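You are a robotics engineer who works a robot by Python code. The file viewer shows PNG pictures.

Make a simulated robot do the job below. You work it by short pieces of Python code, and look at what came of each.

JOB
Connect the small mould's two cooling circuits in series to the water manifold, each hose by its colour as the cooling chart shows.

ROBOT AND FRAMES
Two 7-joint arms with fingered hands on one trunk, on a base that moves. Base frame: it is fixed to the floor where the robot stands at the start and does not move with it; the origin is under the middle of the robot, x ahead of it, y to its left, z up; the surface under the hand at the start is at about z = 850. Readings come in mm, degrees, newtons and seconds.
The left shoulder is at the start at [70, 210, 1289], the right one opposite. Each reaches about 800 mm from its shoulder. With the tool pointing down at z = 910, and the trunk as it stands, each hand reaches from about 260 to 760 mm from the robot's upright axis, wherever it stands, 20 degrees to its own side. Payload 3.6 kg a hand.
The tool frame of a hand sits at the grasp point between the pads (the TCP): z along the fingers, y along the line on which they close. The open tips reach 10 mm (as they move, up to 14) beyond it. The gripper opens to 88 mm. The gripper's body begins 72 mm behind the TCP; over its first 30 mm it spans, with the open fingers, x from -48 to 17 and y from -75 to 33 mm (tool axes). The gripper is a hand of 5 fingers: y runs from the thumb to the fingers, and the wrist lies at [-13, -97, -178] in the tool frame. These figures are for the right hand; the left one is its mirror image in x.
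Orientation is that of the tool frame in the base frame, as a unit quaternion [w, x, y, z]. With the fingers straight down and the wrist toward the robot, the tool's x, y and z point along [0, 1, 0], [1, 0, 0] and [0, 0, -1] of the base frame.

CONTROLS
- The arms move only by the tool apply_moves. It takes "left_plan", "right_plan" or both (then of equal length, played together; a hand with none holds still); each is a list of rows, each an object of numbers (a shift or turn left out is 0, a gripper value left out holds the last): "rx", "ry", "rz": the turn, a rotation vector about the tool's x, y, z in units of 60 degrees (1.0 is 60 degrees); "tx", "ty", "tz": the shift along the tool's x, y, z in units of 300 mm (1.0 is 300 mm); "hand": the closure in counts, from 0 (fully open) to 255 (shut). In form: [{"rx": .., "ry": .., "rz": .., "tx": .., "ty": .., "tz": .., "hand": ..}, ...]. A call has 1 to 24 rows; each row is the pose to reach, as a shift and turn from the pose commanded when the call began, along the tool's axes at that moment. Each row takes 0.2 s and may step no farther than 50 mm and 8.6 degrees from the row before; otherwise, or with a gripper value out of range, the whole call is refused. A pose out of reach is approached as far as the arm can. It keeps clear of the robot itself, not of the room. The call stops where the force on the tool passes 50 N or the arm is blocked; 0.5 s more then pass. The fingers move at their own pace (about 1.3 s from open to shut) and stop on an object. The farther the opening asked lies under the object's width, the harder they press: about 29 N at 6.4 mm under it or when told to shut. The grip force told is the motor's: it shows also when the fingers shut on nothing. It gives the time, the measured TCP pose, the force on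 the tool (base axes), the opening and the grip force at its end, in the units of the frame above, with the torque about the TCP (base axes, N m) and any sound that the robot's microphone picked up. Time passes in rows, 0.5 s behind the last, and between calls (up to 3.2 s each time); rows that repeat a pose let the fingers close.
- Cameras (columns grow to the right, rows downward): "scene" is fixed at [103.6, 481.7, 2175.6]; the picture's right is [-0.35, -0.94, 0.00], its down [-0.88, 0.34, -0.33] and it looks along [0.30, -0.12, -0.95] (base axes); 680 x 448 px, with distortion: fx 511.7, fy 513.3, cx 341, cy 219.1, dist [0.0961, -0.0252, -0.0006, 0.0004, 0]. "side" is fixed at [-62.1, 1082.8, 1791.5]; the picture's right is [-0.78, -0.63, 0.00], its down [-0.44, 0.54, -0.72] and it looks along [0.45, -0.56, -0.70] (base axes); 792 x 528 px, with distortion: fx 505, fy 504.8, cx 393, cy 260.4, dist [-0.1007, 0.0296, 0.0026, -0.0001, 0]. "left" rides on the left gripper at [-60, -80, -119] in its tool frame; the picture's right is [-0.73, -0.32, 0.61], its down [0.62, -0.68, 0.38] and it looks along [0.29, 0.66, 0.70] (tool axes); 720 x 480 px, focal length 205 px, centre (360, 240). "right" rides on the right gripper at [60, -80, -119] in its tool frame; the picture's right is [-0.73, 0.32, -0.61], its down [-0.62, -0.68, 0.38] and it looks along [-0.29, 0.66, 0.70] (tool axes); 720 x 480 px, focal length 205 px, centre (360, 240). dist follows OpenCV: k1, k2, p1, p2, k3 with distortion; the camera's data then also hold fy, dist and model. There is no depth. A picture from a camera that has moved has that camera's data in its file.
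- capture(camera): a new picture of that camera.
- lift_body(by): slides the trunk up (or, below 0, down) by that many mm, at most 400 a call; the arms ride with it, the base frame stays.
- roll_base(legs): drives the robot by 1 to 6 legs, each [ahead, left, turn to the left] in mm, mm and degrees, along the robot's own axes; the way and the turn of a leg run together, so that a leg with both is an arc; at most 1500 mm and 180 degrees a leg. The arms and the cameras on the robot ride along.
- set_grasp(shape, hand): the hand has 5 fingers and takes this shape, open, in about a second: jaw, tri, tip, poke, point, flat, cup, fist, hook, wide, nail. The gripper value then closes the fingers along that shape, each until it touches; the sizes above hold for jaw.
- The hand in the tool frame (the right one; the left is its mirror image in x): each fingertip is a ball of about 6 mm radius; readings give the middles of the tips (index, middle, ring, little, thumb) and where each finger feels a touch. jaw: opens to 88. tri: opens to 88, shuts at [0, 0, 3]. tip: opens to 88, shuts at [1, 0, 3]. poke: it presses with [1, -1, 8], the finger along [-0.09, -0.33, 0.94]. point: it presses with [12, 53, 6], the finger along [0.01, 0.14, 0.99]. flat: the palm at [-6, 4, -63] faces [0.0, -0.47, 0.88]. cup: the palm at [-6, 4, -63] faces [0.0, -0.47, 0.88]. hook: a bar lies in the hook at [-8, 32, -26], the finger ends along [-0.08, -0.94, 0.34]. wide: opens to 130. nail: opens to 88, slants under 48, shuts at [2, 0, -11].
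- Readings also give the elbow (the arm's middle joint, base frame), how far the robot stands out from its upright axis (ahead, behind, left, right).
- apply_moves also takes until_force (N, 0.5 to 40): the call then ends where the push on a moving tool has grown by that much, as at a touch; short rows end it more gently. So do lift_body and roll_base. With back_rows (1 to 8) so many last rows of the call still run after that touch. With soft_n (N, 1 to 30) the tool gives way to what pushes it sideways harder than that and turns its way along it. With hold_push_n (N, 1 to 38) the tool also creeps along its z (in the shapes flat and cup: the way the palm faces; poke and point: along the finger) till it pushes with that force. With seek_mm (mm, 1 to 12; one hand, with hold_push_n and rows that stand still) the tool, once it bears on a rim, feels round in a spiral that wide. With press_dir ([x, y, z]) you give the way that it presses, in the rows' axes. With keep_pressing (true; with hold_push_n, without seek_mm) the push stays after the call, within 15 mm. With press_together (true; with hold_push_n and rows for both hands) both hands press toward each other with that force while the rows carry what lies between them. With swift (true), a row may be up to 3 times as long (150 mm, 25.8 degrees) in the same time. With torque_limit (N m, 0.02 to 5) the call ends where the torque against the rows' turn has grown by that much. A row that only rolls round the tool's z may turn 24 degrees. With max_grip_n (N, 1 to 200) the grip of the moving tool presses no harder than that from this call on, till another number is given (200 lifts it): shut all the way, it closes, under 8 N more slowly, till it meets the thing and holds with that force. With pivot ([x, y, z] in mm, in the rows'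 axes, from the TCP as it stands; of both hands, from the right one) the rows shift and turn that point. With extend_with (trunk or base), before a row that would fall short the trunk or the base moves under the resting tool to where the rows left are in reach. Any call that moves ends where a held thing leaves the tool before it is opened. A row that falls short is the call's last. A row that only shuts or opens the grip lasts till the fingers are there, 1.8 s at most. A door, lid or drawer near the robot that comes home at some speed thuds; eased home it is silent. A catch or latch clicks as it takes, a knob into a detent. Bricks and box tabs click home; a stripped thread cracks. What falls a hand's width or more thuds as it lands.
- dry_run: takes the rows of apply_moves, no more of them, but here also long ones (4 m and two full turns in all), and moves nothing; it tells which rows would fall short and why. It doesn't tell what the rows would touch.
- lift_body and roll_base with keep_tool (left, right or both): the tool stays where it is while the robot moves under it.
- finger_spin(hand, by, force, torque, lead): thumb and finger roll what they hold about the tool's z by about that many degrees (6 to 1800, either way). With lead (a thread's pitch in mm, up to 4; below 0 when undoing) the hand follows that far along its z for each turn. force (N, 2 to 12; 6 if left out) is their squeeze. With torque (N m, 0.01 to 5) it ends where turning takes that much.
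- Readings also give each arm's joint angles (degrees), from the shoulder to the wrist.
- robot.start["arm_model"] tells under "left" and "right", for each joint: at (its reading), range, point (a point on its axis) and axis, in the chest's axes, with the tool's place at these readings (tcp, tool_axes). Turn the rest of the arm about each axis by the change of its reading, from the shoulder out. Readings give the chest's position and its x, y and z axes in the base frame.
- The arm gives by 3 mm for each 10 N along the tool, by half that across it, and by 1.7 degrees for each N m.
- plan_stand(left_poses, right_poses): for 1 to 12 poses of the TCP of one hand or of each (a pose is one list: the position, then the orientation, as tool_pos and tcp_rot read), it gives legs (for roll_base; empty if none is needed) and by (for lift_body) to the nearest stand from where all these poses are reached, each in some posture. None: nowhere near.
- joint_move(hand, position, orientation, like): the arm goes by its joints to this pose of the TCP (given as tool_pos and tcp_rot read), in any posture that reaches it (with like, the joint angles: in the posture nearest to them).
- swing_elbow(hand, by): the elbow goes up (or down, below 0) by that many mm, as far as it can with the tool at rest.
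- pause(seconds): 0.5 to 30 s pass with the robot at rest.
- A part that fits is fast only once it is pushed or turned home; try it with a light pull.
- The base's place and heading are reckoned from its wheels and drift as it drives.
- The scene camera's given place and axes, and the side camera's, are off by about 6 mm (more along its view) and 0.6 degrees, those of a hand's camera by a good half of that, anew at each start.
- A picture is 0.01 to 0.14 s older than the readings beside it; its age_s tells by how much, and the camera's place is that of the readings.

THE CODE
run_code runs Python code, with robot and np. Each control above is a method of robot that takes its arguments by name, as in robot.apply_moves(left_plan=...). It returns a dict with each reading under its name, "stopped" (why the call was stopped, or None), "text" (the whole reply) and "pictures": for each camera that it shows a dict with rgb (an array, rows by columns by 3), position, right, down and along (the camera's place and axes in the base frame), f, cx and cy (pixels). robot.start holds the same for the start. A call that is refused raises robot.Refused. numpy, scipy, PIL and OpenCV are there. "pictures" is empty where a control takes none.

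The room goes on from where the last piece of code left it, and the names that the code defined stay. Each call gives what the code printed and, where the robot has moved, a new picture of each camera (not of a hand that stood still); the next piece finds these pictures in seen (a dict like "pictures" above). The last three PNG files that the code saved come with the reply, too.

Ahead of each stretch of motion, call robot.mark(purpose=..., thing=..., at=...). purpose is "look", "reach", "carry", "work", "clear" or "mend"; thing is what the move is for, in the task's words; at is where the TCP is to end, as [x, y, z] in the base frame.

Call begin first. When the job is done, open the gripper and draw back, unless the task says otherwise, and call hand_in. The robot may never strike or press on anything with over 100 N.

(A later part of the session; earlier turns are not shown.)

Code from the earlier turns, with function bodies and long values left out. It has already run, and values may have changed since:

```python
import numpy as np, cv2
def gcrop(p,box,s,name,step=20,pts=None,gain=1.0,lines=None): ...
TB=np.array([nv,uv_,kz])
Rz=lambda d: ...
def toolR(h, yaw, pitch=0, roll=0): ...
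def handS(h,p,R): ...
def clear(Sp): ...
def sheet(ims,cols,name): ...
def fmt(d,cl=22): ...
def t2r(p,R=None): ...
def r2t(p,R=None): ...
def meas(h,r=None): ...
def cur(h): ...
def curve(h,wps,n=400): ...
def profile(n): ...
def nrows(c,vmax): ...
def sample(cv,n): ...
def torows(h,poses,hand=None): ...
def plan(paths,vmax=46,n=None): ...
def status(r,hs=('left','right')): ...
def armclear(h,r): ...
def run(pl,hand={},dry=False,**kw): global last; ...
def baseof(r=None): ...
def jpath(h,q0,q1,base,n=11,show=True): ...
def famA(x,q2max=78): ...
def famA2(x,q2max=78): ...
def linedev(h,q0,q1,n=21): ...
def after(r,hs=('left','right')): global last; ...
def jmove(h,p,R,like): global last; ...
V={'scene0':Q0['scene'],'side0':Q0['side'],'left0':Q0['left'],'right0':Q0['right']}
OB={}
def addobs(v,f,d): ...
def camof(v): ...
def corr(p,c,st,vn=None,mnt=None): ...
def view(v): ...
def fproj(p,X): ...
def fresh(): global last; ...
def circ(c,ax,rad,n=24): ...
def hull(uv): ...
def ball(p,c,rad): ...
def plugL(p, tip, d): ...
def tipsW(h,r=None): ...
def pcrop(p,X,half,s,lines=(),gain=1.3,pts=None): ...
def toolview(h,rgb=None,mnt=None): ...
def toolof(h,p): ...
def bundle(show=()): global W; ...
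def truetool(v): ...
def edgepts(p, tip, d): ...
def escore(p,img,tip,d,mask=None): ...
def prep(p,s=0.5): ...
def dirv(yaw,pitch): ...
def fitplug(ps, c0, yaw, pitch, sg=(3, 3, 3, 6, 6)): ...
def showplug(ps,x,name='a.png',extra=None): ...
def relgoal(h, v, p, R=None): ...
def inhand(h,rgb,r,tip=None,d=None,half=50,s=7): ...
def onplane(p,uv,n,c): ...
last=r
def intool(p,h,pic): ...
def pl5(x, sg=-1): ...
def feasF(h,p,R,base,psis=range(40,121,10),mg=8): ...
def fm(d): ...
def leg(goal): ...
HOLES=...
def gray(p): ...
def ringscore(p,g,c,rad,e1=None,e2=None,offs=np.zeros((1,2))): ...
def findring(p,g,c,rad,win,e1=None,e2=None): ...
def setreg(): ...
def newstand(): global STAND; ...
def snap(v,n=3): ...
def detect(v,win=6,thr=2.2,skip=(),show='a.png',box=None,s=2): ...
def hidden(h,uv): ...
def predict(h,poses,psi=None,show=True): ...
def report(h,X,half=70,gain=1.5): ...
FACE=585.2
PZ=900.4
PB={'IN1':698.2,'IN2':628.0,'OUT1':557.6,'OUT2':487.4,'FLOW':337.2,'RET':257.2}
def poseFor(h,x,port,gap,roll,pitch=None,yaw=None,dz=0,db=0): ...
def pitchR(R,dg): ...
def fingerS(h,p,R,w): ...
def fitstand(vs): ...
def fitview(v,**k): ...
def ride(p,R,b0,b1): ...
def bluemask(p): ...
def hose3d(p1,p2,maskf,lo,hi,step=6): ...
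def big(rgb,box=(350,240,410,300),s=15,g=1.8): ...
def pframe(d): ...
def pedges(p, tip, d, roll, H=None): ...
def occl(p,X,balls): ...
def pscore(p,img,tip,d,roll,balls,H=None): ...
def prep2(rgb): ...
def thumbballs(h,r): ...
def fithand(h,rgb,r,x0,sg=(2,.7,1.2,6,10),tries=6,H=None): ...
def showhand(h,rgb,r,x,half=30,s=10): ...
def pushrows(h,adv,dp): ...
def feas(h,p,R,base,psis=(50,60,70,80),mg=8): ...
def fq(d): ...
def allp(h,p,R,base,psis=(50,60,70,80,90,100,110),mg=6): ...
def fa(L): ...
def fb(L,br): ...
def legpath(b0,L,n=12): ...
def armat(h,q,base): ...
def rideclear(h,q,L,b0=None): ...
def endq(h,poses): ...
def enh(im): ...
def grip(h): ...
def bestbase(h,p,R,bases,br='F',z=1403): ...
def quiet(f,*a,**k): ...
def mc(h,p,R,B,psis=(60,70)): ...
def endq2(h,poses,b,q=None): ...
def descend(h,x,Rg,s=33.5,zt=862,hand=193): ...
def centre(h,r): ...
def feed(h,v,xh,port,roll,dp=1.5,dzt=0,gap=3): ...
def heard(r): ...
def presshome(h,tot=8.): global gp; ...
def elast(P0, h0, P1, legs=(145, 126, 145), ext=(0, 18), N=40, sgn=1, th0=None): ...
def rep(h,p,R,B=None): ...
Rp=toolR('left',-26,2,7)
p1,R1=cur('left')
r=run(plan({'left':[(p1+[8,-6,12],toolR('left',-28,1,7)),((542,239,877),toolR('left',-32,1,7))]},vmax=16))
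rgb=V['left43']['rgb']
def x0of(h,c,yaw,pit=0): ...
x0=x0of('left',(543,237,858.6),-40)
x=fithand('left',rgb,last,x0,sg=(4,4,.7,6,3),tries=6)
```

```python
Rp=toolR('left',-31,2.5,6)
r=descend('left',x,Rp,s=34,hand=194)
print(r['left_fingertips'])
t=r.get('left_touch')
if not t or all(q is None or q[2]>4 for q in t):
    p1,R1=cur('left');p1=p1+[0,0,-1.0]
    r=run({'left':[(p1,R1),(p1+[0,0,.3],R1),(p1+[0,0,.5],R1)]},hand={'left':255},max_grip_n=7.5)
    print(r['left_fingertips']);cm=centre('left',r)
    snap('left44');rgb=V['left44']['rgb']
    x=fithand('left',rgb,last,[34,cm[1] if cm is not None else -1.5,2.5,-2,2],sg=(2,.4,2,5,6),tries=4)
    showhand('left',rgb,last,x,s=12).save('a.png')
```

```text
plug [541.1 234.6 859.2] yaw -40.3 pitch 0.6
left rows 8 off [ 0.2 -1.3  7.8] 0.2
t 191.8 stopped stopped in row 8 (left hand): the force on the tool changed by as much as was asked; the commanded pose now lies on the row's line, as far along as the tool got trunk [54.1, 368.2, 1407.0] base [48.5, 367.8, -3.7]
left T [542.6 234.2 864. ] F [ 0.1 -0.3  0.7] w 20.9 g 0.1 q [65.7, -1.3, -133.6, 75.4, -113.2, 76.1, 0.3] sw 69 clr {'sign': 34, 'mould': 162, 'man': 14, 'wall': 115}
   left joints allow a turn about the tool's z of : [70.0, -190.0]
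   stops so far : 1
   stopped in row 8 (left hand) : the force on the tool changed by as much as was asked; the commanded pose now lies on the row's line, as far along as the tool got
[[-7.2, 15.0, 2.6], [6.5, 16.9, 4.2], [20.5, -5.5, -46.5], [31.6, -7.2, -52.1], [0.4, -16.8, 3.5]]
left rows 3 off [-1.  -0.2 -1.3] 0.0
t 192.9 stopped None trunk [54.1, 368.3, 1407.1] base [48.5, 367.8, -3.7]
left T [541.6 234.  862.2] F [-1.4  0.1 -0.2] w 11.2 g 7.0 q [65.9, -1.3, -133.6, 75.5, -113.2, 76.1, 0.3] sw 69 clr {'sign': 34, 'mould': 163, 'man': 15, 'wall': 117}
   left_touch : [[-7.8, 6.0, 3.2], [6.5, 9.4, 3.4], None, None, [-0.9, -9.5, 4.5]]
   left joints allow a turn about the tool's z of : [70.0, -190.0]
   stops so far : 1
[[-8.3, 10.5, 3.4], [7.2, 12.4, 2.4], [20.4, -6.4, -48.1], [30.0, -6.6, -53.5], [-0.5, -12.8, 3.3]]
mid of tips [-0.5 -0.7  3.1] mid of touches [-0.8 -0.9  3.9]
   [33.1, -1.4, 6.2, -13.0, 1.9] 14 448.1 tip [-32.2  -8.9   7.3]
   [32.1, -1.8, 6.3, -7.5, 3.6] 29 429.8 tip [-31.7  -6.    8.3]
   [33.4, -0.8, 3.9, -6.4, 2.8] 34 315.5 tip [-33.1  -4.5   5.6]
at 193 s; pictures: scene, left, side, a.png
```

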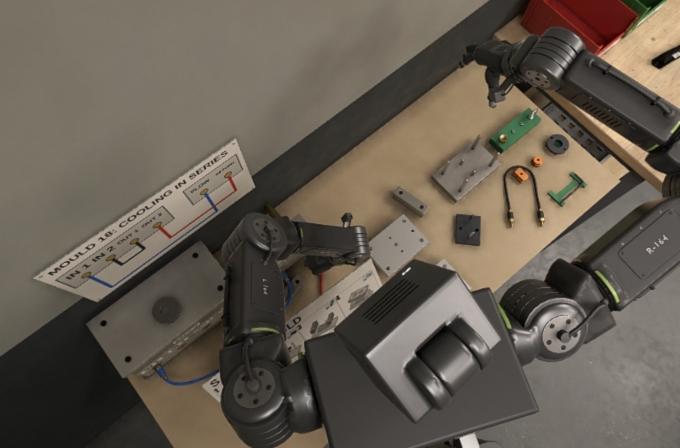

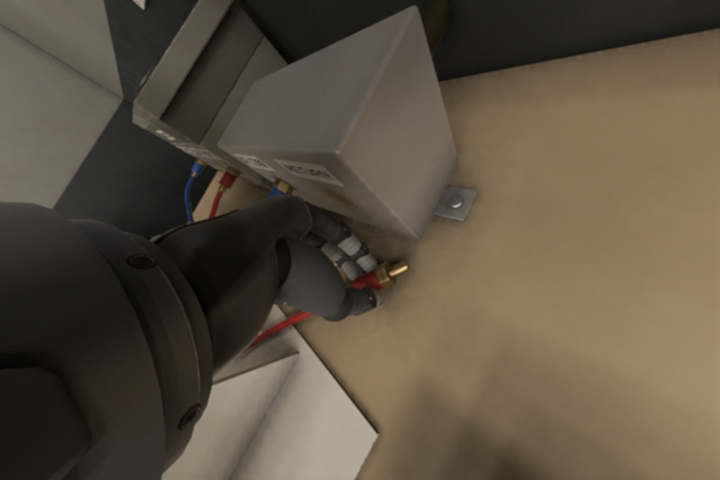

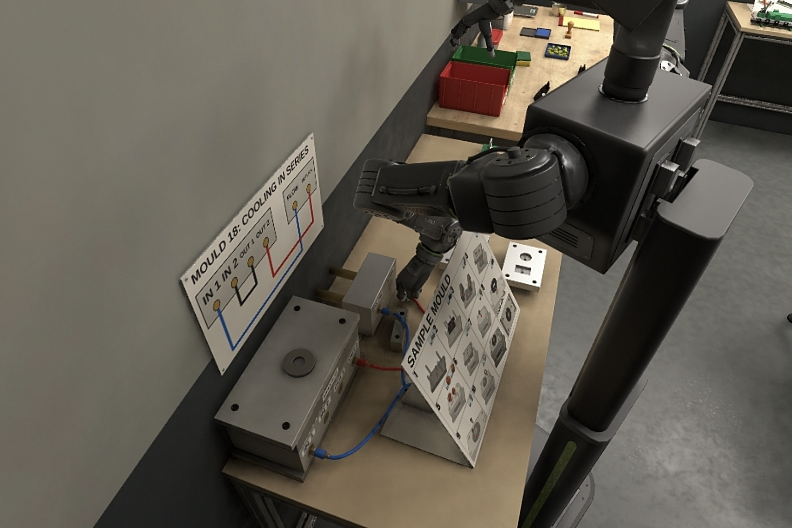

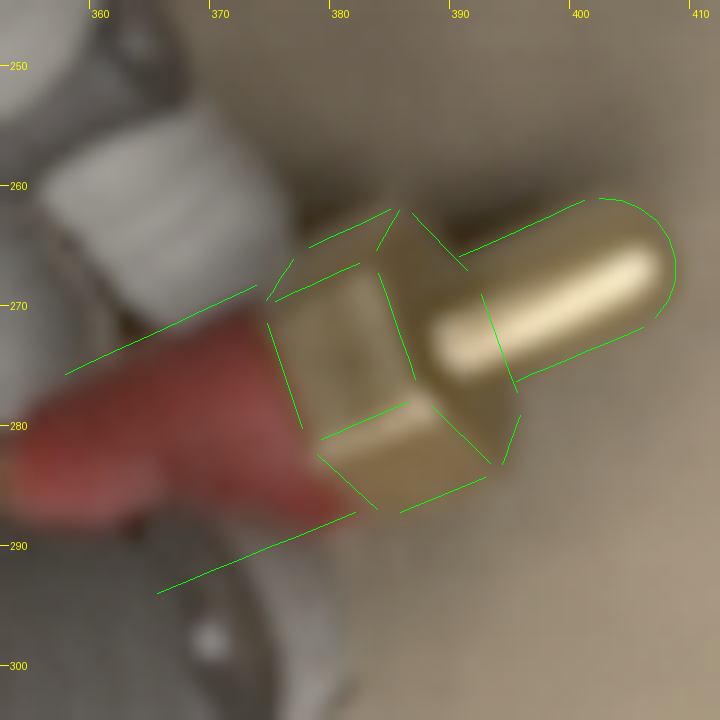

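```python
p1,R1=cur('left');R2=Rz(-2)@R1
r=run({'left':[(p1,R1)]},hand={'left':199})
r=run({'left':[(p1+[0,0,-1],R2),(p1+[0,0,-1.5],R2),(p1+[0,0,-1.5],R2)]},hold_push_n=2)
print(r['left_fingertips'])
p1,R1=cur('left');p1=p1+[0,0,-.7]
r=run({'left':[(p1,R1),(p1+[0,0,.2],R1),(p1+[0,0,.4],R1)]},hand={'left':255},max_grip_n=7.5)
print(r['left_fingertips']);cm=centre('left',r)
snap('left45');rgb=V['left45']['rgb']
x=fithand('left',rgb,last,[33.5,cm[1] if cm is not None else -1.5,3,-5,2],sg=(2,.4,2.5,6,6),tries=6)
showhand('left',rgb,last,x,s=12).save('a.png')
```

```text
left rows 1 off [-1.  -0.2 -1.2] 0.0
t 193.9 stopped None trunk [54.1, 368.3, 1407.1] base [48.5, 367.8, -3.7]
left T [541.6 234.  862.3] F [ 0.2  0.9 -0.4] w 17.3 g 0.2 q [65.9, -1.3, -133.6, 75.6, -113.2, 76.1, 0.3] sw 69 clr {'sign': 34, 'mould': 163, 'man': 15, 'wall': 116}
   left_mean force : [0.15, 0.08, 0.05]
   right_mean force : [-0.09, -0.16, 0.11]
   left joints allow a turn about the tool's z of : [70.0, -190.0]
   stops so far : 1
left rows 3 off [-1.   0.1  0. ] 0.27
t 195.1 stopped None trunk [52.3, 368.8, 1406.7] base [48.5, 367.8, -3.7]
left T [541.6 234.2 862. ] F [0.6 0.7 3.6] w 17.6 g 0.1 q [65.7, -1.6, -134.3, 75.5, -114.0, 75.7, -0.8] sw 69 clr {'sign': 32, 'mould': 162, 'man': 14, 'wall': 117}
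   left_touch : [[-3.6, 17.3, 9.6], [10.1, 14.1, 8.9], None, None, None]
   left joints allow a turn about the tool's z of : [60.0, -200.0]
   stops so far : 1
[[-7.7, 14.7, 2.9], [7.0, 14.8, 2.7], [21.1, -5.3, -47.3], [30.0, -6.6, -53.5], [0.1, -16.6, 4.2]]
left rows 3 off [ 1.  -0.6  0.3] 0.0
t 196.8 stopped None trunk [52.5, 368.7, 1406.6] base [48.5, 367.8, -3.7]
left T [542.5 233.7 862. ] F [-0.2  0.3  2.5] w 12.3 g 7.5 q [65.6, -1.7, -134.3, 75.3, -114.0, 75.7, -0.9] sw 69 clr {'sign': 33, 'mould': 162, 'man': 13, 'wall': 116}
   left_touch : [[-7.5, 8.6, 3.1], [8.5, 8.8, 5.2], None, None, [-0.2, -8.7, 4.0]]
   left joints allow a turn about the tool's z of : [60.0, -200.0]
   stops so far : 1
[[-7.1, 11.5, 3.4], [7.1, 12.3, 3.1], [21.4, -6.0, -53.6], [30.2, -7.5, -57.8], [-1.0, -13.0, 3.5]]
mid of tips [-0.5 -0.5  3.4] mid of touches [0.1 0.  4.1]
   [33.4, -0.6, 3.2, -4.8, 1.3] 10 515.6 tip [-33.2  -3.4   3.9]
   [33.3, -0.5, 3.3, -4.8, 1.3] 10 515.4 tip [-33.2  -3.3   4.1]
   [33.1, -0.3, 3.7, -4.6, 1.6] 10 513.5 tip [-33.   -2.9   4.6]
at 197 s; pictures: scene, side, a.png
```

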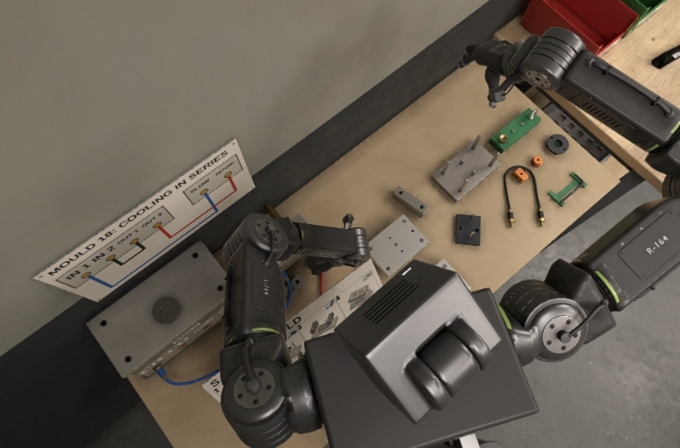

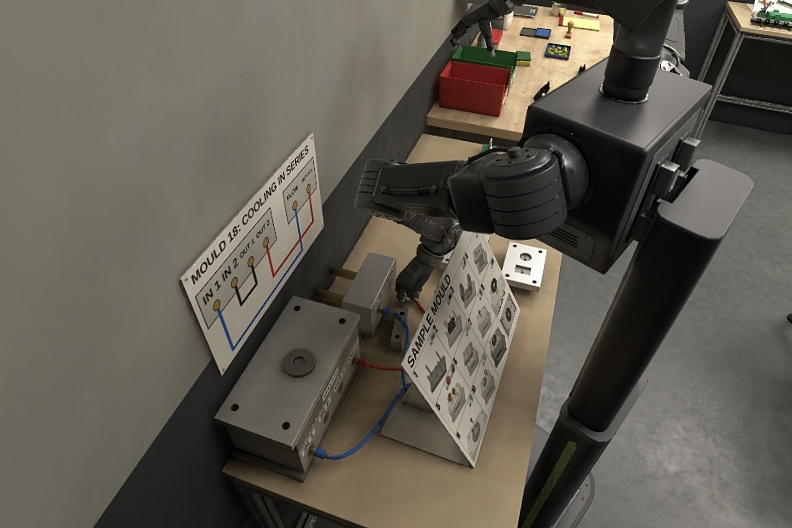

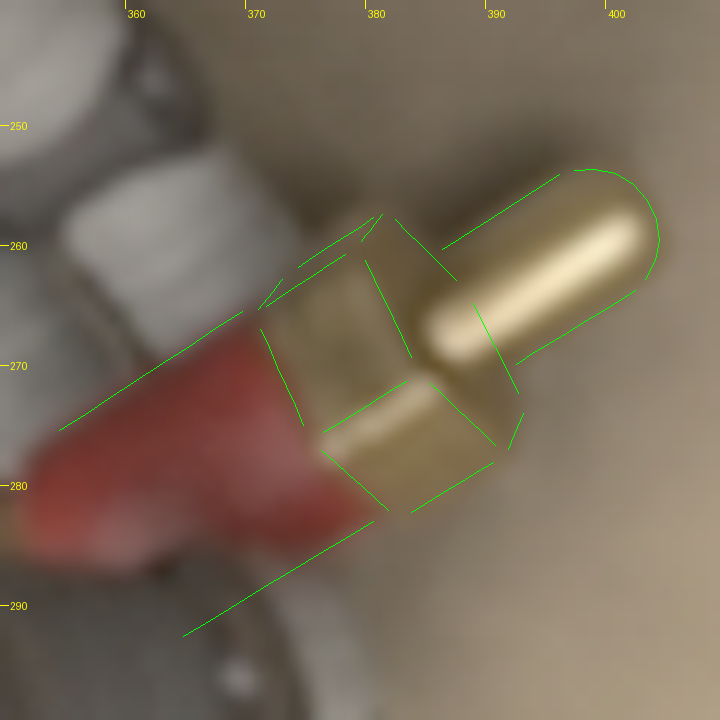

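```python
xh=[33.3,-0.8,3.2,-2,1.5]
pA,RA=poseFor('left',xh,'RET',13,20,pitch=3,yaw=0,dz=1);print(pA)
robot.mark(purpose='carry',thing='red hose plug to RETURN',at=[float(v) for v in t2r(pA)])
wps=[((542,235,878),toolR('left',-28,3,8)),((541,247,898),toolR('left',-14,3,15)),(pA,RA)]
pl=plan({'left':wps},vmax=30)
mn=predict('left',pl['left'],show=False);ok=[round(min(clear(handS('left',p,R)).values())) for p,R in pl['left']];print(mn,ok)
r=run(pl,max_grip_n=8.5);cm=centre('left',r)
snap('left46');rgb=V['left46']['rgb']
x=fithand('left',rgb,last,[33.3,cm[1] if cm is not None else -1,3.2,-2,1.5],sg=(2,.4,2,5,8),tries=6)
snap('left47');rgb2=V['left47']['rgb'];print('change',np.abs(rgb2[245:290,360:410].astype(int)-rgb[245:290,360:410]).mean())
showhand('left',rgb2,last,x,s=12).save('a.png')
detect('left47',win=8,show='b.png')
```

```text
yaw 0 pitch 3 plug dir [0.999, -0.024, 0.037]
[538.8 259.8 902.9]
28.285859178607808 [14, 15, 17, 19, 21, 24, 28, 30, 32]
left rows 9 off [-0.6  0.4 -1.1] 0.2
t 199.1 stopped None trunk [53.4, 368.8, 1407.8] base [48.5, 367.8, -3.7]
left T [538.2 260.3 901.8] F [-0.3 -0.1  0.1] w 11.9 g 8.3 q [69.4, 15.6, -124.8, 93.3, -112.0, 69.9, 25.6] sw 75 clr {'sign': 40, 'mould': 136, 'man': 32, 'wall': 75}
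   left_touch : [[-6.7, 7.3, 1.9], [7.0, 8.3, 1.2], None, None, [-0.3, -9.7, 3.9]]
   left joints allow a turn about the tool's z of : [70.0, -320.0]
   stops so far : 1
mid of tips [-0.5 -0.5  3.4] mid of touches [-0.1 -0.9  2.7]
   [32.7, -0.7, 3.3, -4.8, 2.2] 13 489.0 tip [-32.6  -3.4   4.5]
   [32.6, -0.7, 3.1, -4.4, 3.0] 13 489.0 tip [-32.5  -3.2   4.8]
   [32.3, -0.6, 3.5, -3.8, 3.6] 13 486.2 tip [-32.2  -2.7   5.6]
change 1.6841481481481482
bar1 [-3.2 -3.9] 4.9;
at 199 s; pictures: scene, left, side, a.png, b.png
```

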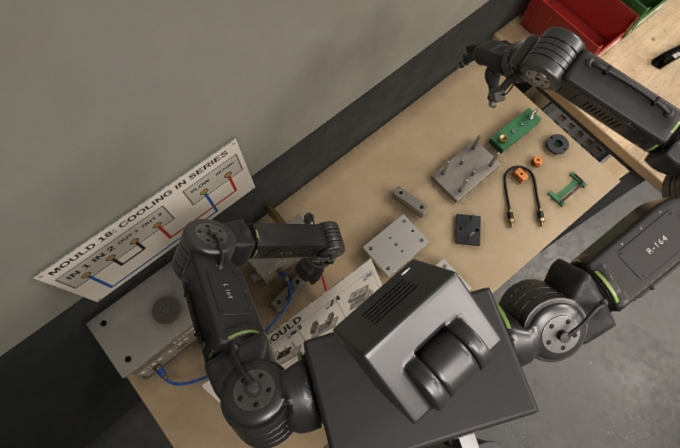

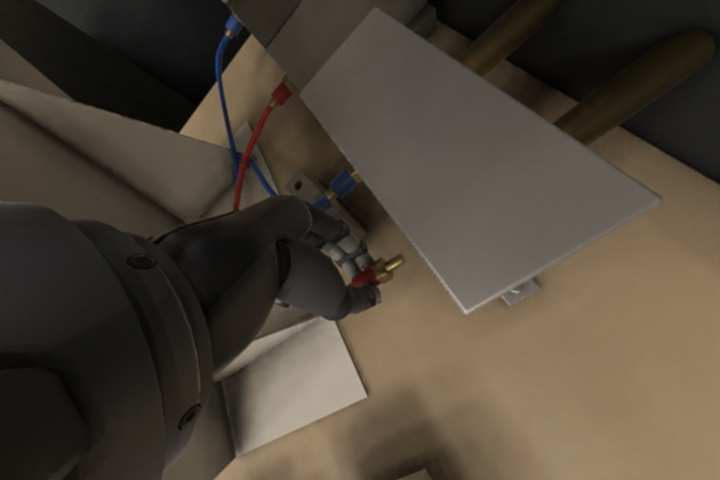

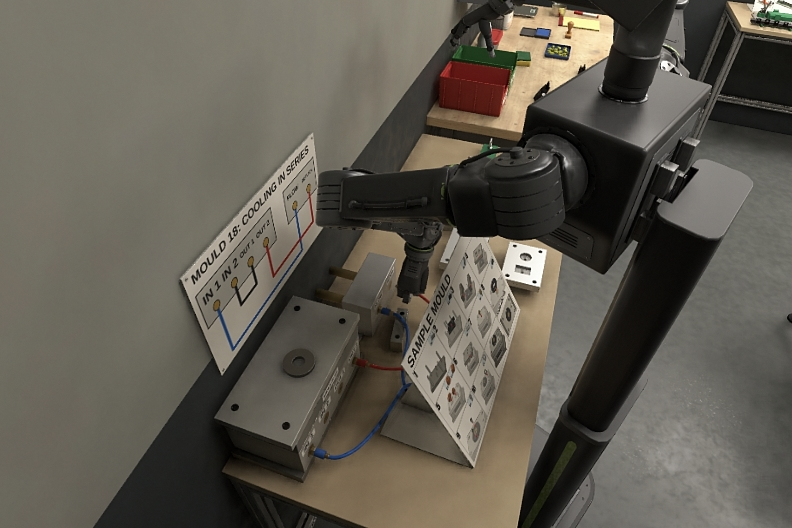

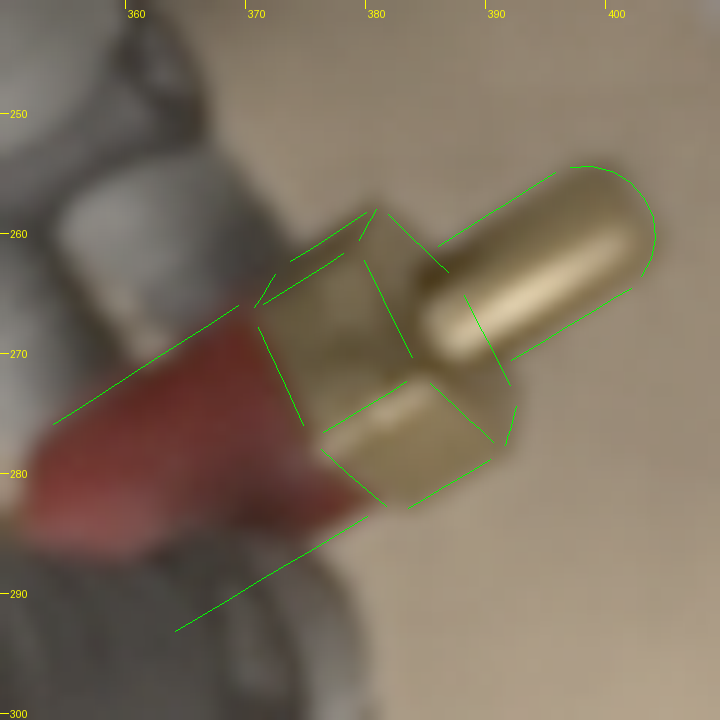

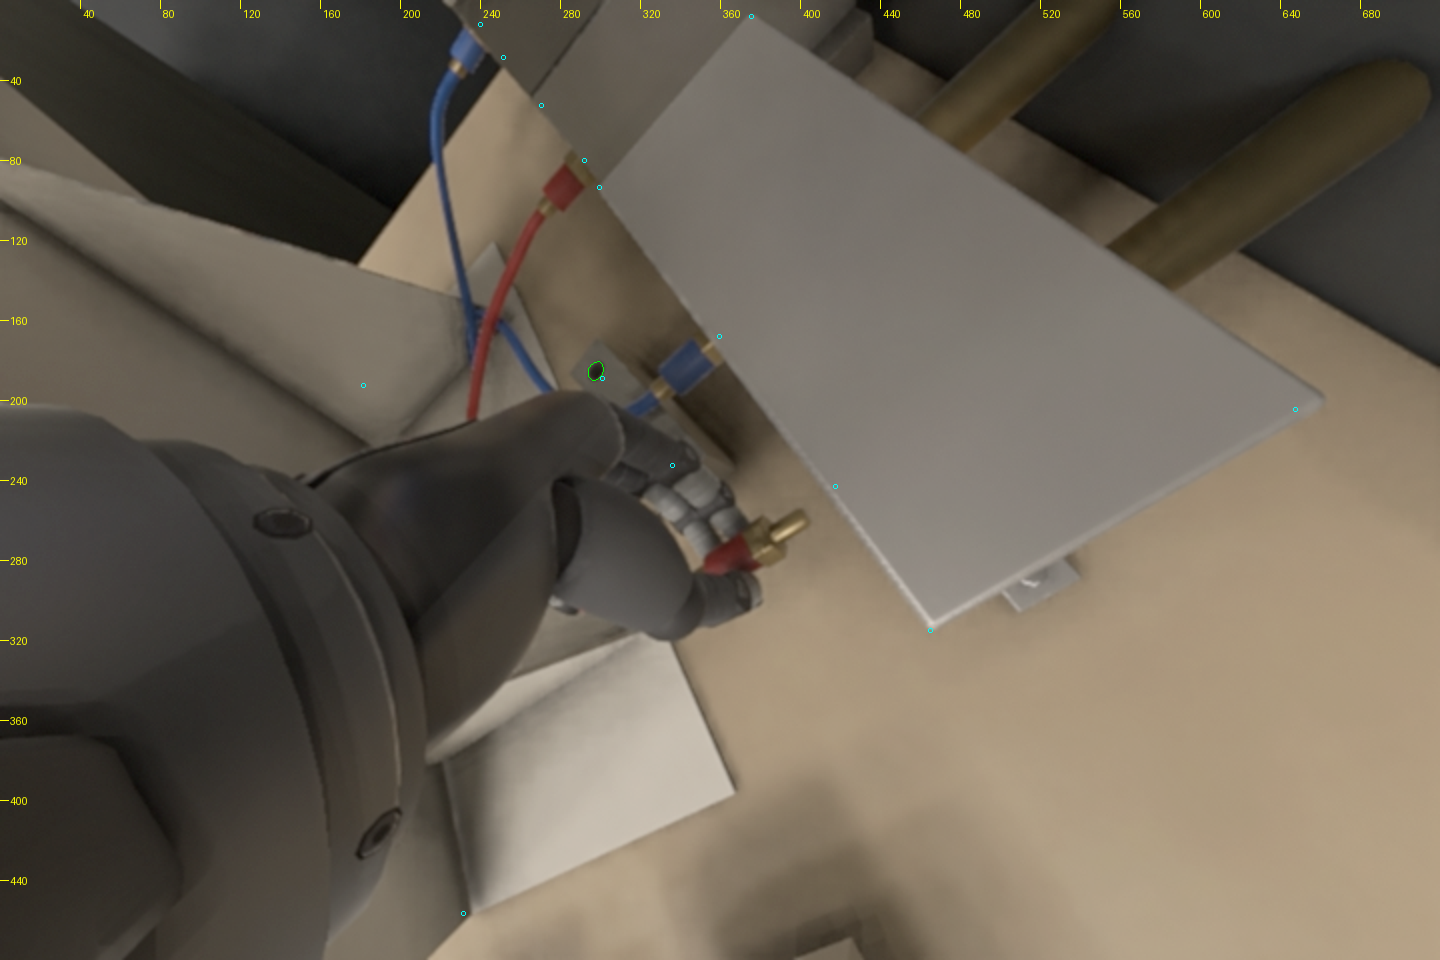

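```python
for k in('bar1','bar2'):
    OB[k].pop('left47',None)
HOLES=[k for k in HOLES if k not in('bar1','bar2')] if isinstance(HOLES,list) else {k:v for k,v in HOLES.items() if k not in('bar1','bar2')} if isinstance(HOLES,dict) else tuple(k for k in HOLES if k not in('bar1','bar2'))
def manedges():
    a0,a1,b0,b1,zt=585.5,655.5,212.1,382.1,950.
    t=np.linspace(.04,.96,30)[:,None];L=lambda p,q:(np.array(p)+(np.array(q)-np.array(p))*t)@TB
    return dict(front=L((a0,b0,zt),(a0,b1,zt)),right=L((a0,b0,zt),(a1,b0,zt)),back=L((a1,b0,zt),(a1,b1,zt)),left=L((a0,b1,zt),(a1,b1,zt)),vert=L((a0,b0,851),(a0,b0,zt)),foot=L((a0,b0,850),(a1,b0,850)))
ME=manedges();ims=[]
ring=lambda port,r_:circ(TB.T@np.array([FACE,PB[port],PZ]),TB.T@np.array([1.,0,0]),r_)
for v,box in(('left47',(280,0,680,340)),('left42',(240,40,540,295))):
    p=view(v);ims.append(gcrop(p,box,900/(box[2]-box[0]),None,gain=1.5,lines=[fproj(p,X) for X in ME.values()]+[fproj(p,ring('RET',12)),fproj(p,ring('RET',4))]))
sheet(ims,2,'a.png')
p=view('left42');pcrop(p,TB.T@np.array([FACE,PB['RET'],PZ]),30,14,[fproj(p,ring('RET',12))],gain=1.5).save('b.png')
```

```text
at 199 s; pictures: a.png, b.png
```

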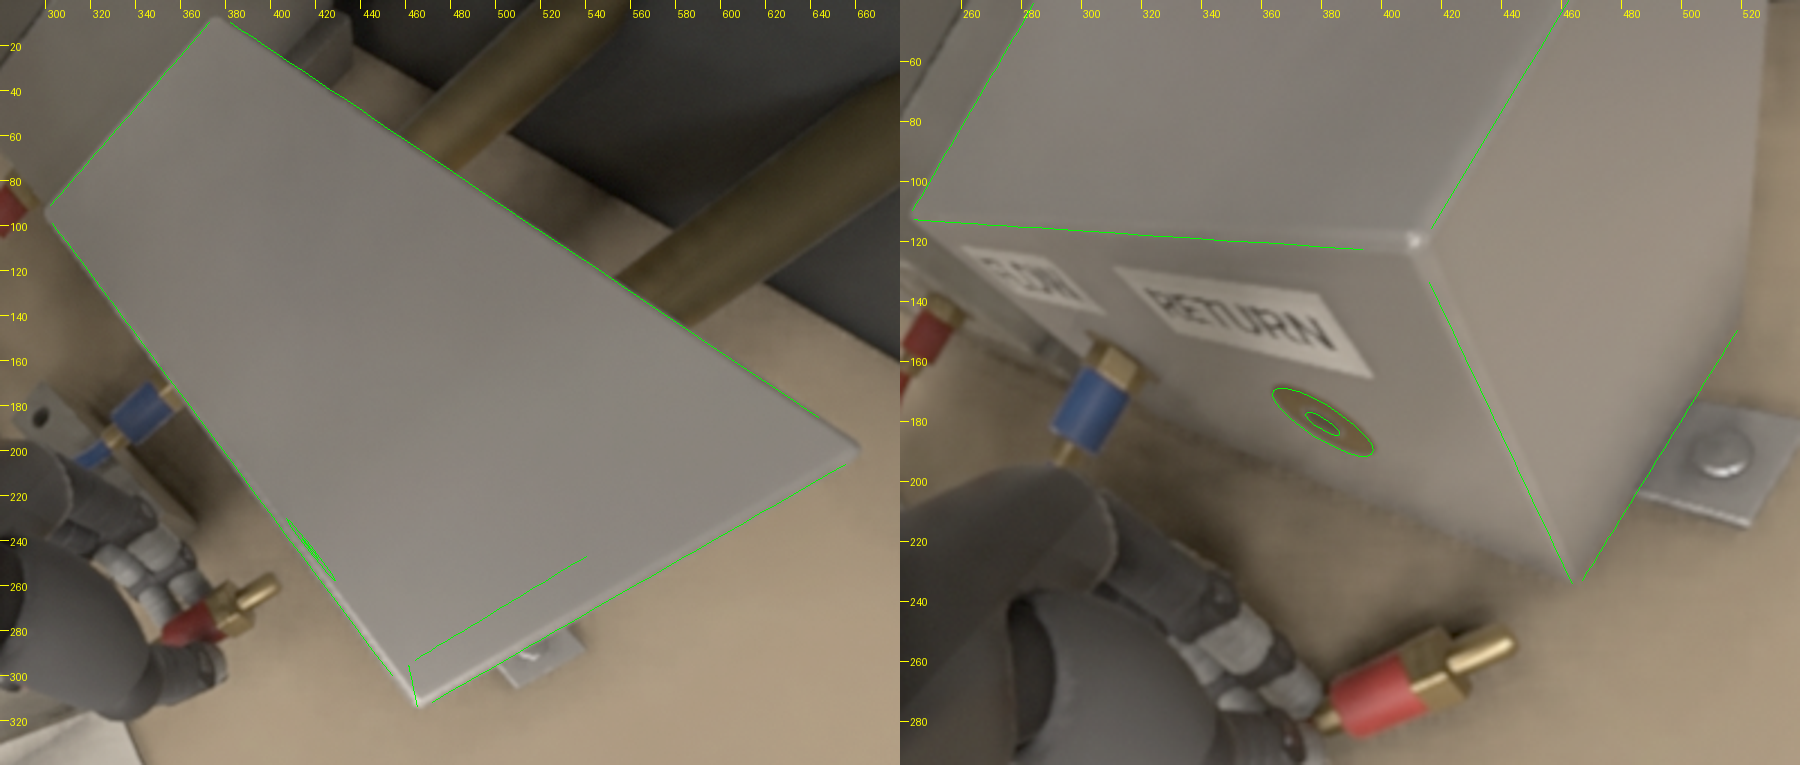

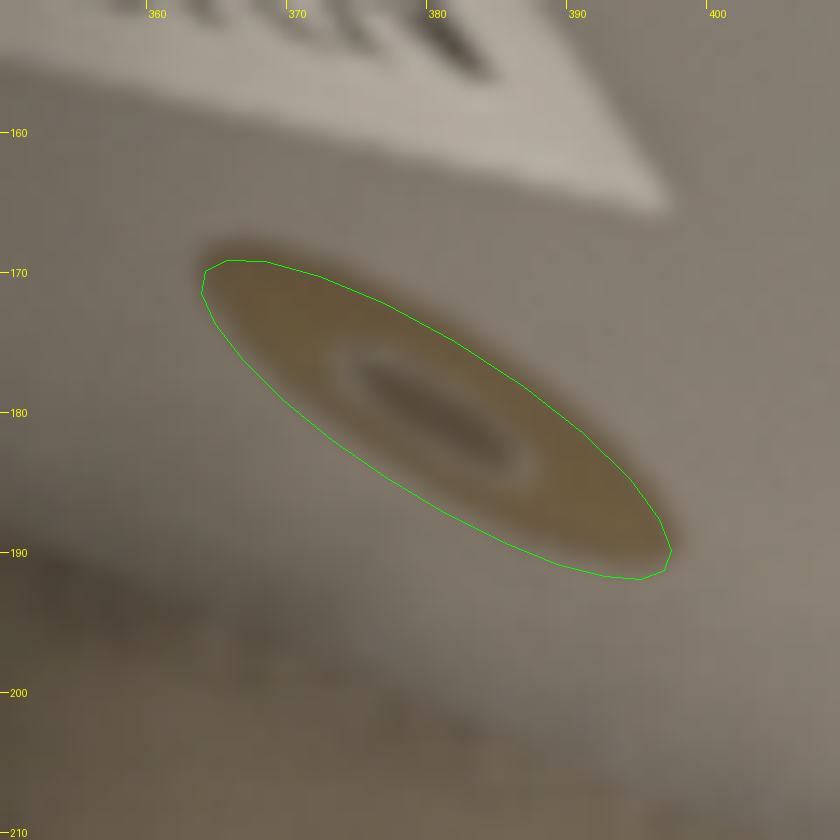

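```python
xh=[32.6,-0.7,3.2,-4.3,2.7];tipT,dT=pl5(xh)
robot.mark(purpose='work',thing='red hose plug into RETURN',at=[float(v) for v in t2r((567,259,902))])
r=feed('left','left47',xh,'RET',20)
cm=centre('left',r)
snap('left48');p=view('left48');gcrop(p,(280,100,560,380),4,'a.png',gain=1.5,lines=[fproj(p,X) for X in ME.values()])
```

```text
tip now [571.6 255.4 901.7] off [-0.2  0.3 -0.5]
yaw 3.5 pitch 4.2 plug dir [0.999, 0.0, 0.05]
left rows 10 off [-4.8 -0.6 -0.8] 0.55
t 201.4 stopped stopped in row 9 (left hand): the force on the tool changed by as much as was asked; the commanded pose now lies on the row's line, as far along as the tool got trunk [53.6, 368.9, 1407.8] base [48.5, 367.8, -3.7]
left T [556.3 258.7 900.2] F [-0.7  0.6 -0.3] w 11.0 g 8.8 q [69.1, 15.8, -123.8, 90.4, -111.0, 70.1, 26.5] sw 75 clr {'sign': 57, 'mould': 134, 'man': 18, 'wall': 74}
   left_touch : [[-8.9, 7.2, 2.2], [7.3, 9.0, 2.0], None, None, [0.2, -8.5, 2.1]]
   left joints allow a turn about the tool's z of : [80.0, -310.0]
   stops so far : 1
   stopped in row 9 (left hand) : the force on the tool changed by as much as was asked; the commanded pose now lies on the row's line, as far along as the tool got
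tip by reading [589.2 256.8 899. ]
mid of tips [ 0.4 -0.8  3.2] mid of touches [-0.3 -0.2  2.1]
at 201 s; pictures: scene, left, side, a.png
```

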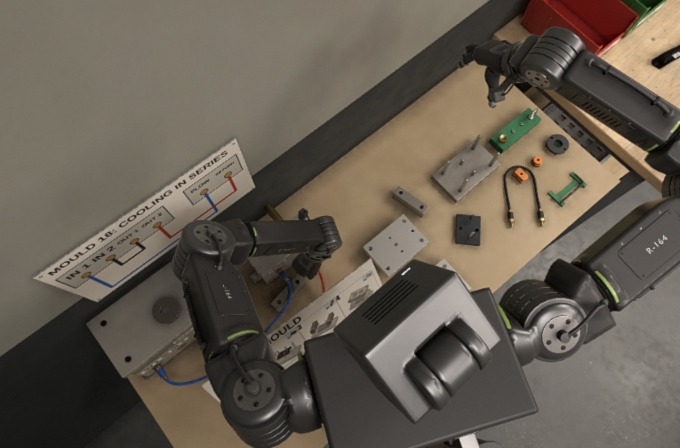

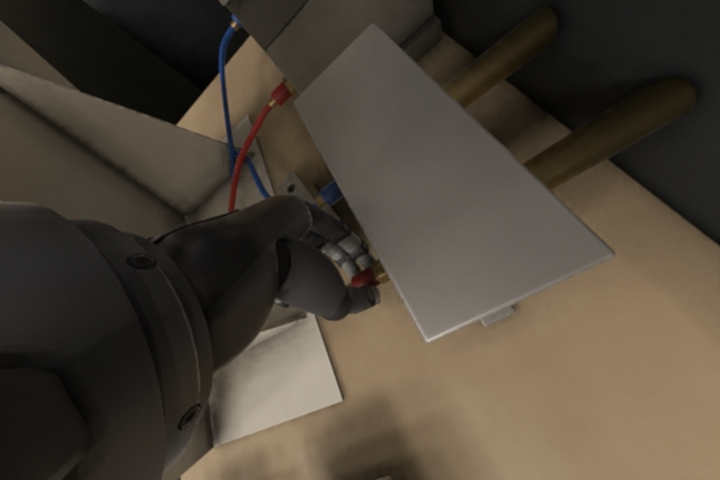

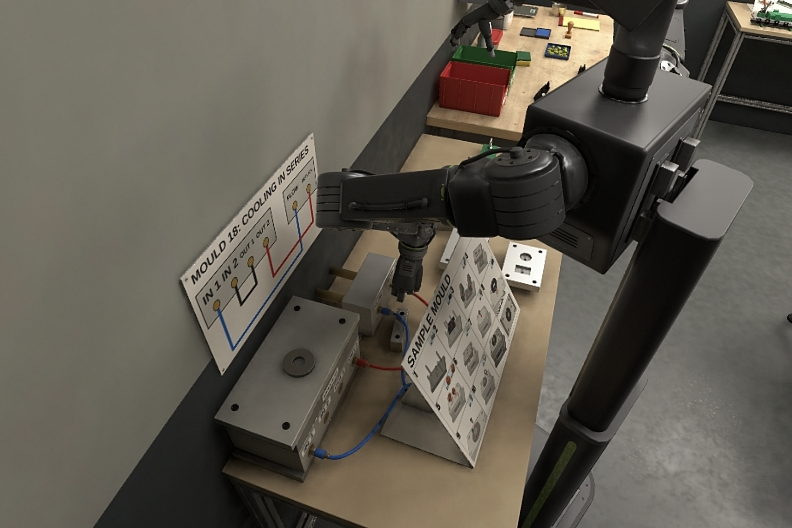

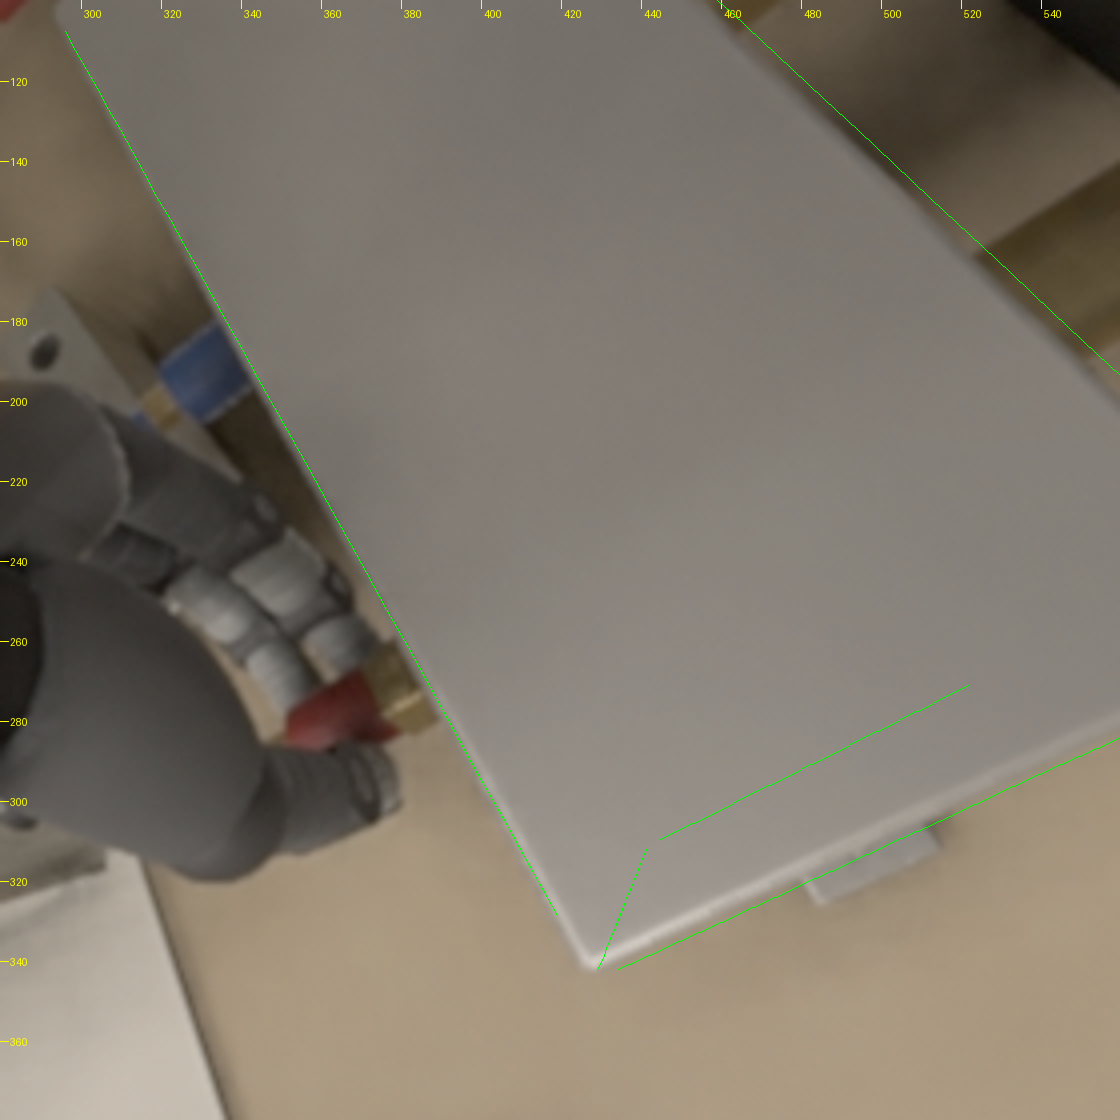

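```python
r=presshome('left',tot=7.)
```

```text
left rows 3 off [-3.8  1.  -0.1] 0.48
t 202.6 stopped None trunk [51.8, 368.5, 1405.4] base [48.5, 367.8, -3.7]
left T [560.4 259.7 900.1] F [-6.3 -0.3 -0.3] w 10.4 g 14.9 q [69.1, 15.9, -123.7, 89.4, -110.9, 70.1, 26.0] sw 74 clr {'sign': 59, 'mould': 133, 'man': 14, 'wall': 77}
   left_touch : [[-7.4, 7.5, 2.2], [9.9, 8.1, 1.7], None, None, [2.4, -8.2, 3.0]]
   left joints allow a turn about the tool's z of : [80.0, -310.0]
   stops so far : 1
advance 4.110201594446153 F -6.269008191387608
left rows 6 off [-8.5  0.9 -0.5] 0.51
t 204.4 stopped None trunk [48.9, 366.9, 1405.9] base [48.5, 367.8, -3.7]
left T [572.5 259.6 899.7] F [-19.1   0.4   0.2] w 9.3 g 22.4 q [69.0, 14.5, -124.7, 88.5, -114.6, 71.6, 31.7] sw 74 clr {'sign': 54, 'mould': 133, 'man': 4, 'wall': 81}
   left_touch : [[-6.6, 7.3, 2.9], [10.1, 8.9, 1.7], None, None, [11.3, -7.6, 2.0]]
   left joints allow a turn about the tool's z of : [60.0, -320.0]
   stops so far : 1
[[-5.9, 9.8, 2.9], [10.5, 11.8, 2.4], [20.8, -4.3, -54.9], [30.5, -5.0, -59.0], [12.6, -10.2, 0.0]]
left rows 2 off [-9.6  0.9 -0.6] 0.78
t 205.3 stopped None trunk [47.5, 366.3, 1405.5] base [48.5, 367.8, -3.7]
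left T [574.3 259.6 899.5] F [-20.1   0.4  -1.1] w 8.4 g 22.6 q [69.0, 14.3, -124.8, 88.2, -115.0, 71.8, 32.5] sw 74 clr {'sign': 54, 'mould': 133, 'man': 2, 'wall': 82}
   left_touch : [[-6.6, 7.0, 2.2], [2.7, 8.5, 2.5], None, None, [13.1, -6.3, -0.3]]
   left joints allow a turn about the tool's z of : [60.0, -320.0]
   stops so far : 1
at 205 s; pictures: scene, right, left, side
```

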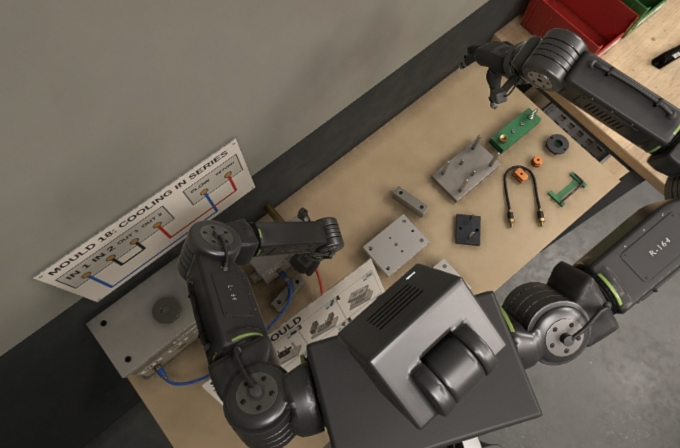

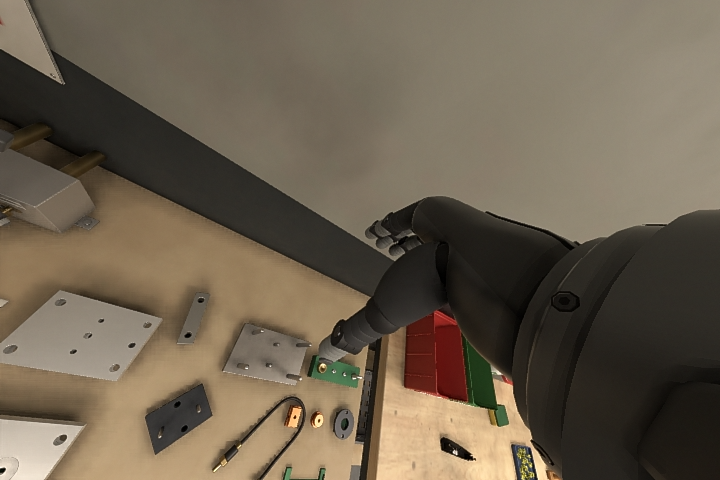

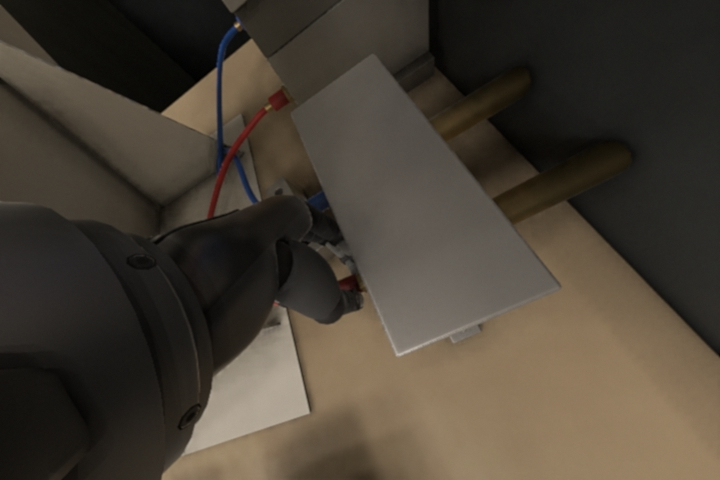

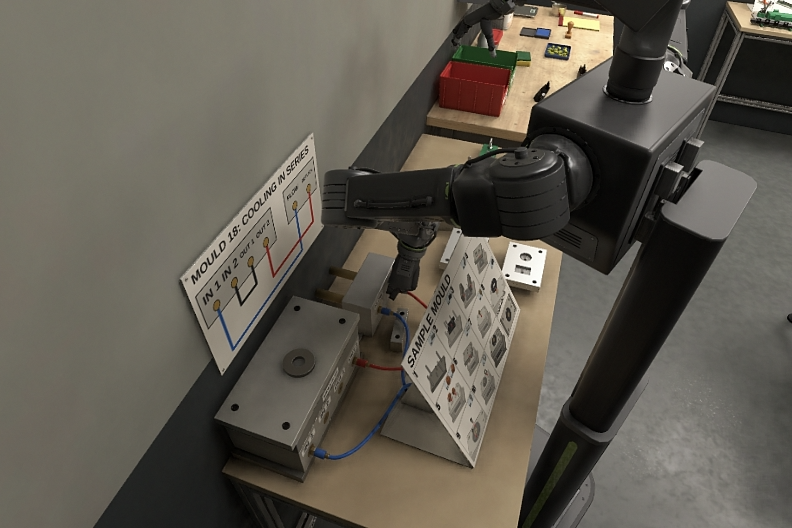

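```python
print(last['left_fingertips'],last['left_touch'],TB@np.array(last['left_wrist_torque']))
snap('left49',5);p=view('left49');snap('right13',4);q=view('right13')
dA=TB.T@np.array([1.,0,0])
ims=[]
for dep in(11,14):
    tip=TB.T@np.array([FACE+dep,PB['RET'],PZ]);ims.append(pcrop(p,tip-25*dA,32,9,plugL(p,tip,dA)+[fproj(p,ME['front'])],gain=2))
ims.append(pcrop(q,tip-25*dA,32,9,plugL(q,tip,dA),gain=2))
ims.append(gcrop(p,(290,180,420,330),3.8,None,gain=2.2))
sheet(ims,2,'a.png')
```

```text
[[-5.9, 8.7, 3.2], [2.5, 10.9, 2.9], [20.8, -4.3, -54.9], [30.5, -5.0, -59.0], [12.6, -9.6, 0.4]] [[-6.6, 7.0, 2.2], [2.7, 8.5, 2.5], None, None, [13.1, -6.3, -0.3]] [-0.   0.2  0.2]
at 205 s; pictures: a.png
```

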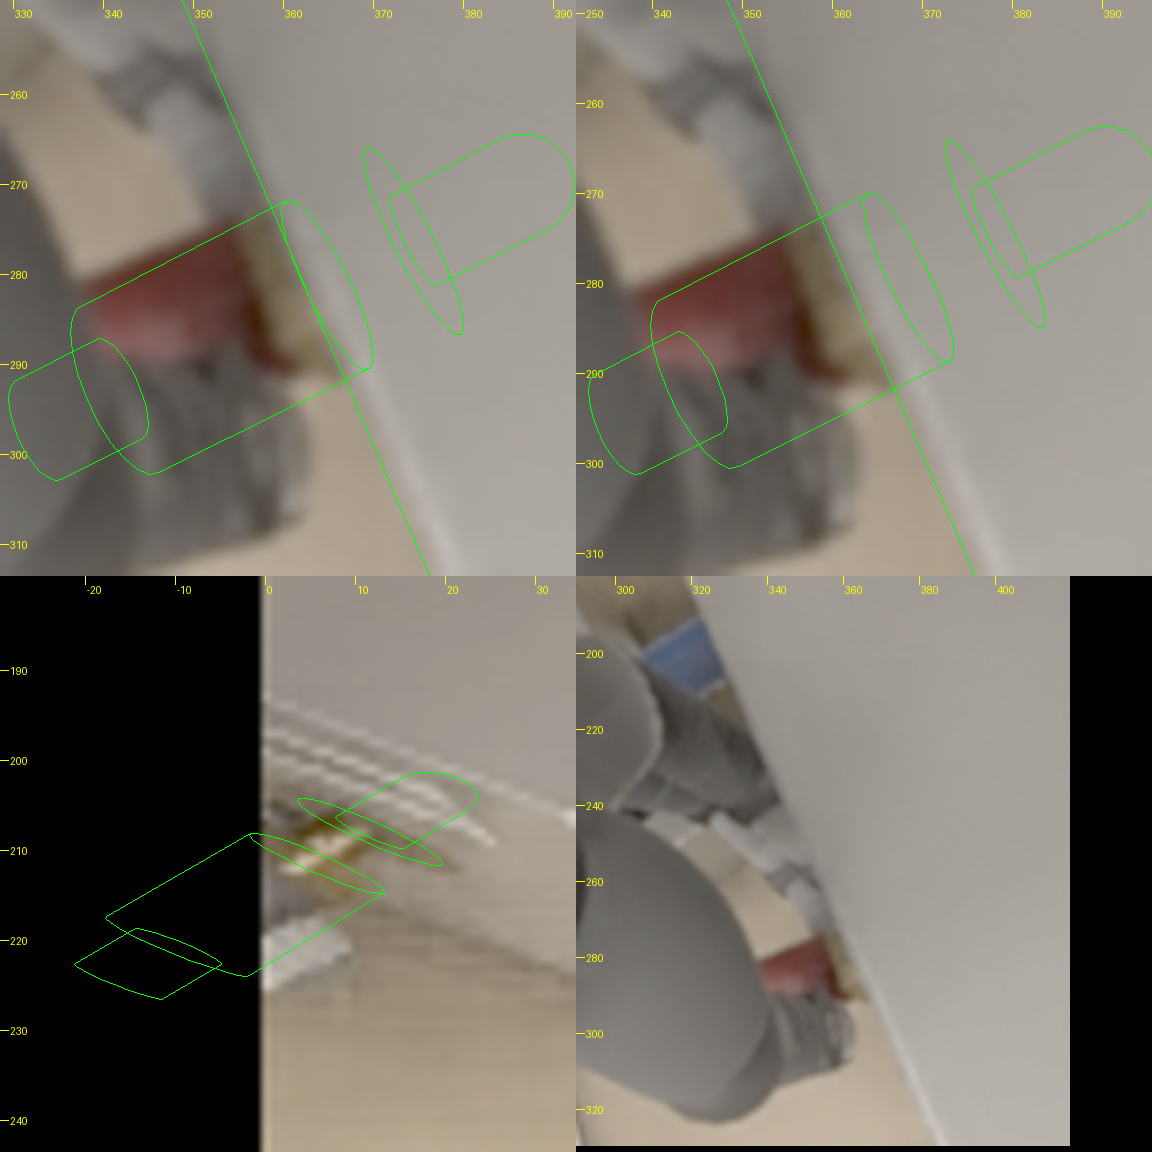

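```python
robot.mark(purpose='mend',thing='red hose plug, jammed aslant in RETURN',at=[float(v) for v in t2r((560,259,900))])
r=run({'left':pushrows('left',(-5,-10,-14,-17),(0,0,0,0))},max_grip_n=12)
print(r['left_fingertips'],TB@np.array(last['left_wrist_torque']))
snap('left50',4);p=view('left50')
tip=TB.T@np.array([FACE+5,PB['RET'],PZ]);sheet([pcrop(p,tip-25*dA,36,11,plugL(p,tip,dA)+[fproj(p,ME['front'])],gain=2),inhand('left',V['left50']['rgb'],last,half=36,s=11)],2,'a.png')
```

```text
left rows 4 off [1.3 1.8 0.4] 0.5
t 206.6 stopped None trunk [53.9, 368.9, 1406.9] base [48.7, 367.9, -3.7]
left T [568.2 260.4 900.5] F [ 3.  -0.5  0.9] w 9.8 g 11.7 q [68.8, 13.8, -125.1, 90.1, -116.5, 73.0, 35.4] sw 75 clr {'sign': 45, 'mould': 133, 'man': 8, 'wall': 78}
   left_touch : [[-8.3, 7.2, 2.4], [8.1, 8.3, 2.7], None, None, [7.4, -7.0, 1.9]]
   left joints allow a turn about the tool's z of : [50.0, -320.0]
   stops so far : 1
[[-7.9, 10.4, 4.1], [7.1, 13.1, 3.2], [20.8, -4.3, -54.9], [31.3, -4.2, -58.6], [8.5, -11.6, 1.3]] [-0.  0.  0.]
at 207 s; pictures: scene, right, left, side, a.png
```

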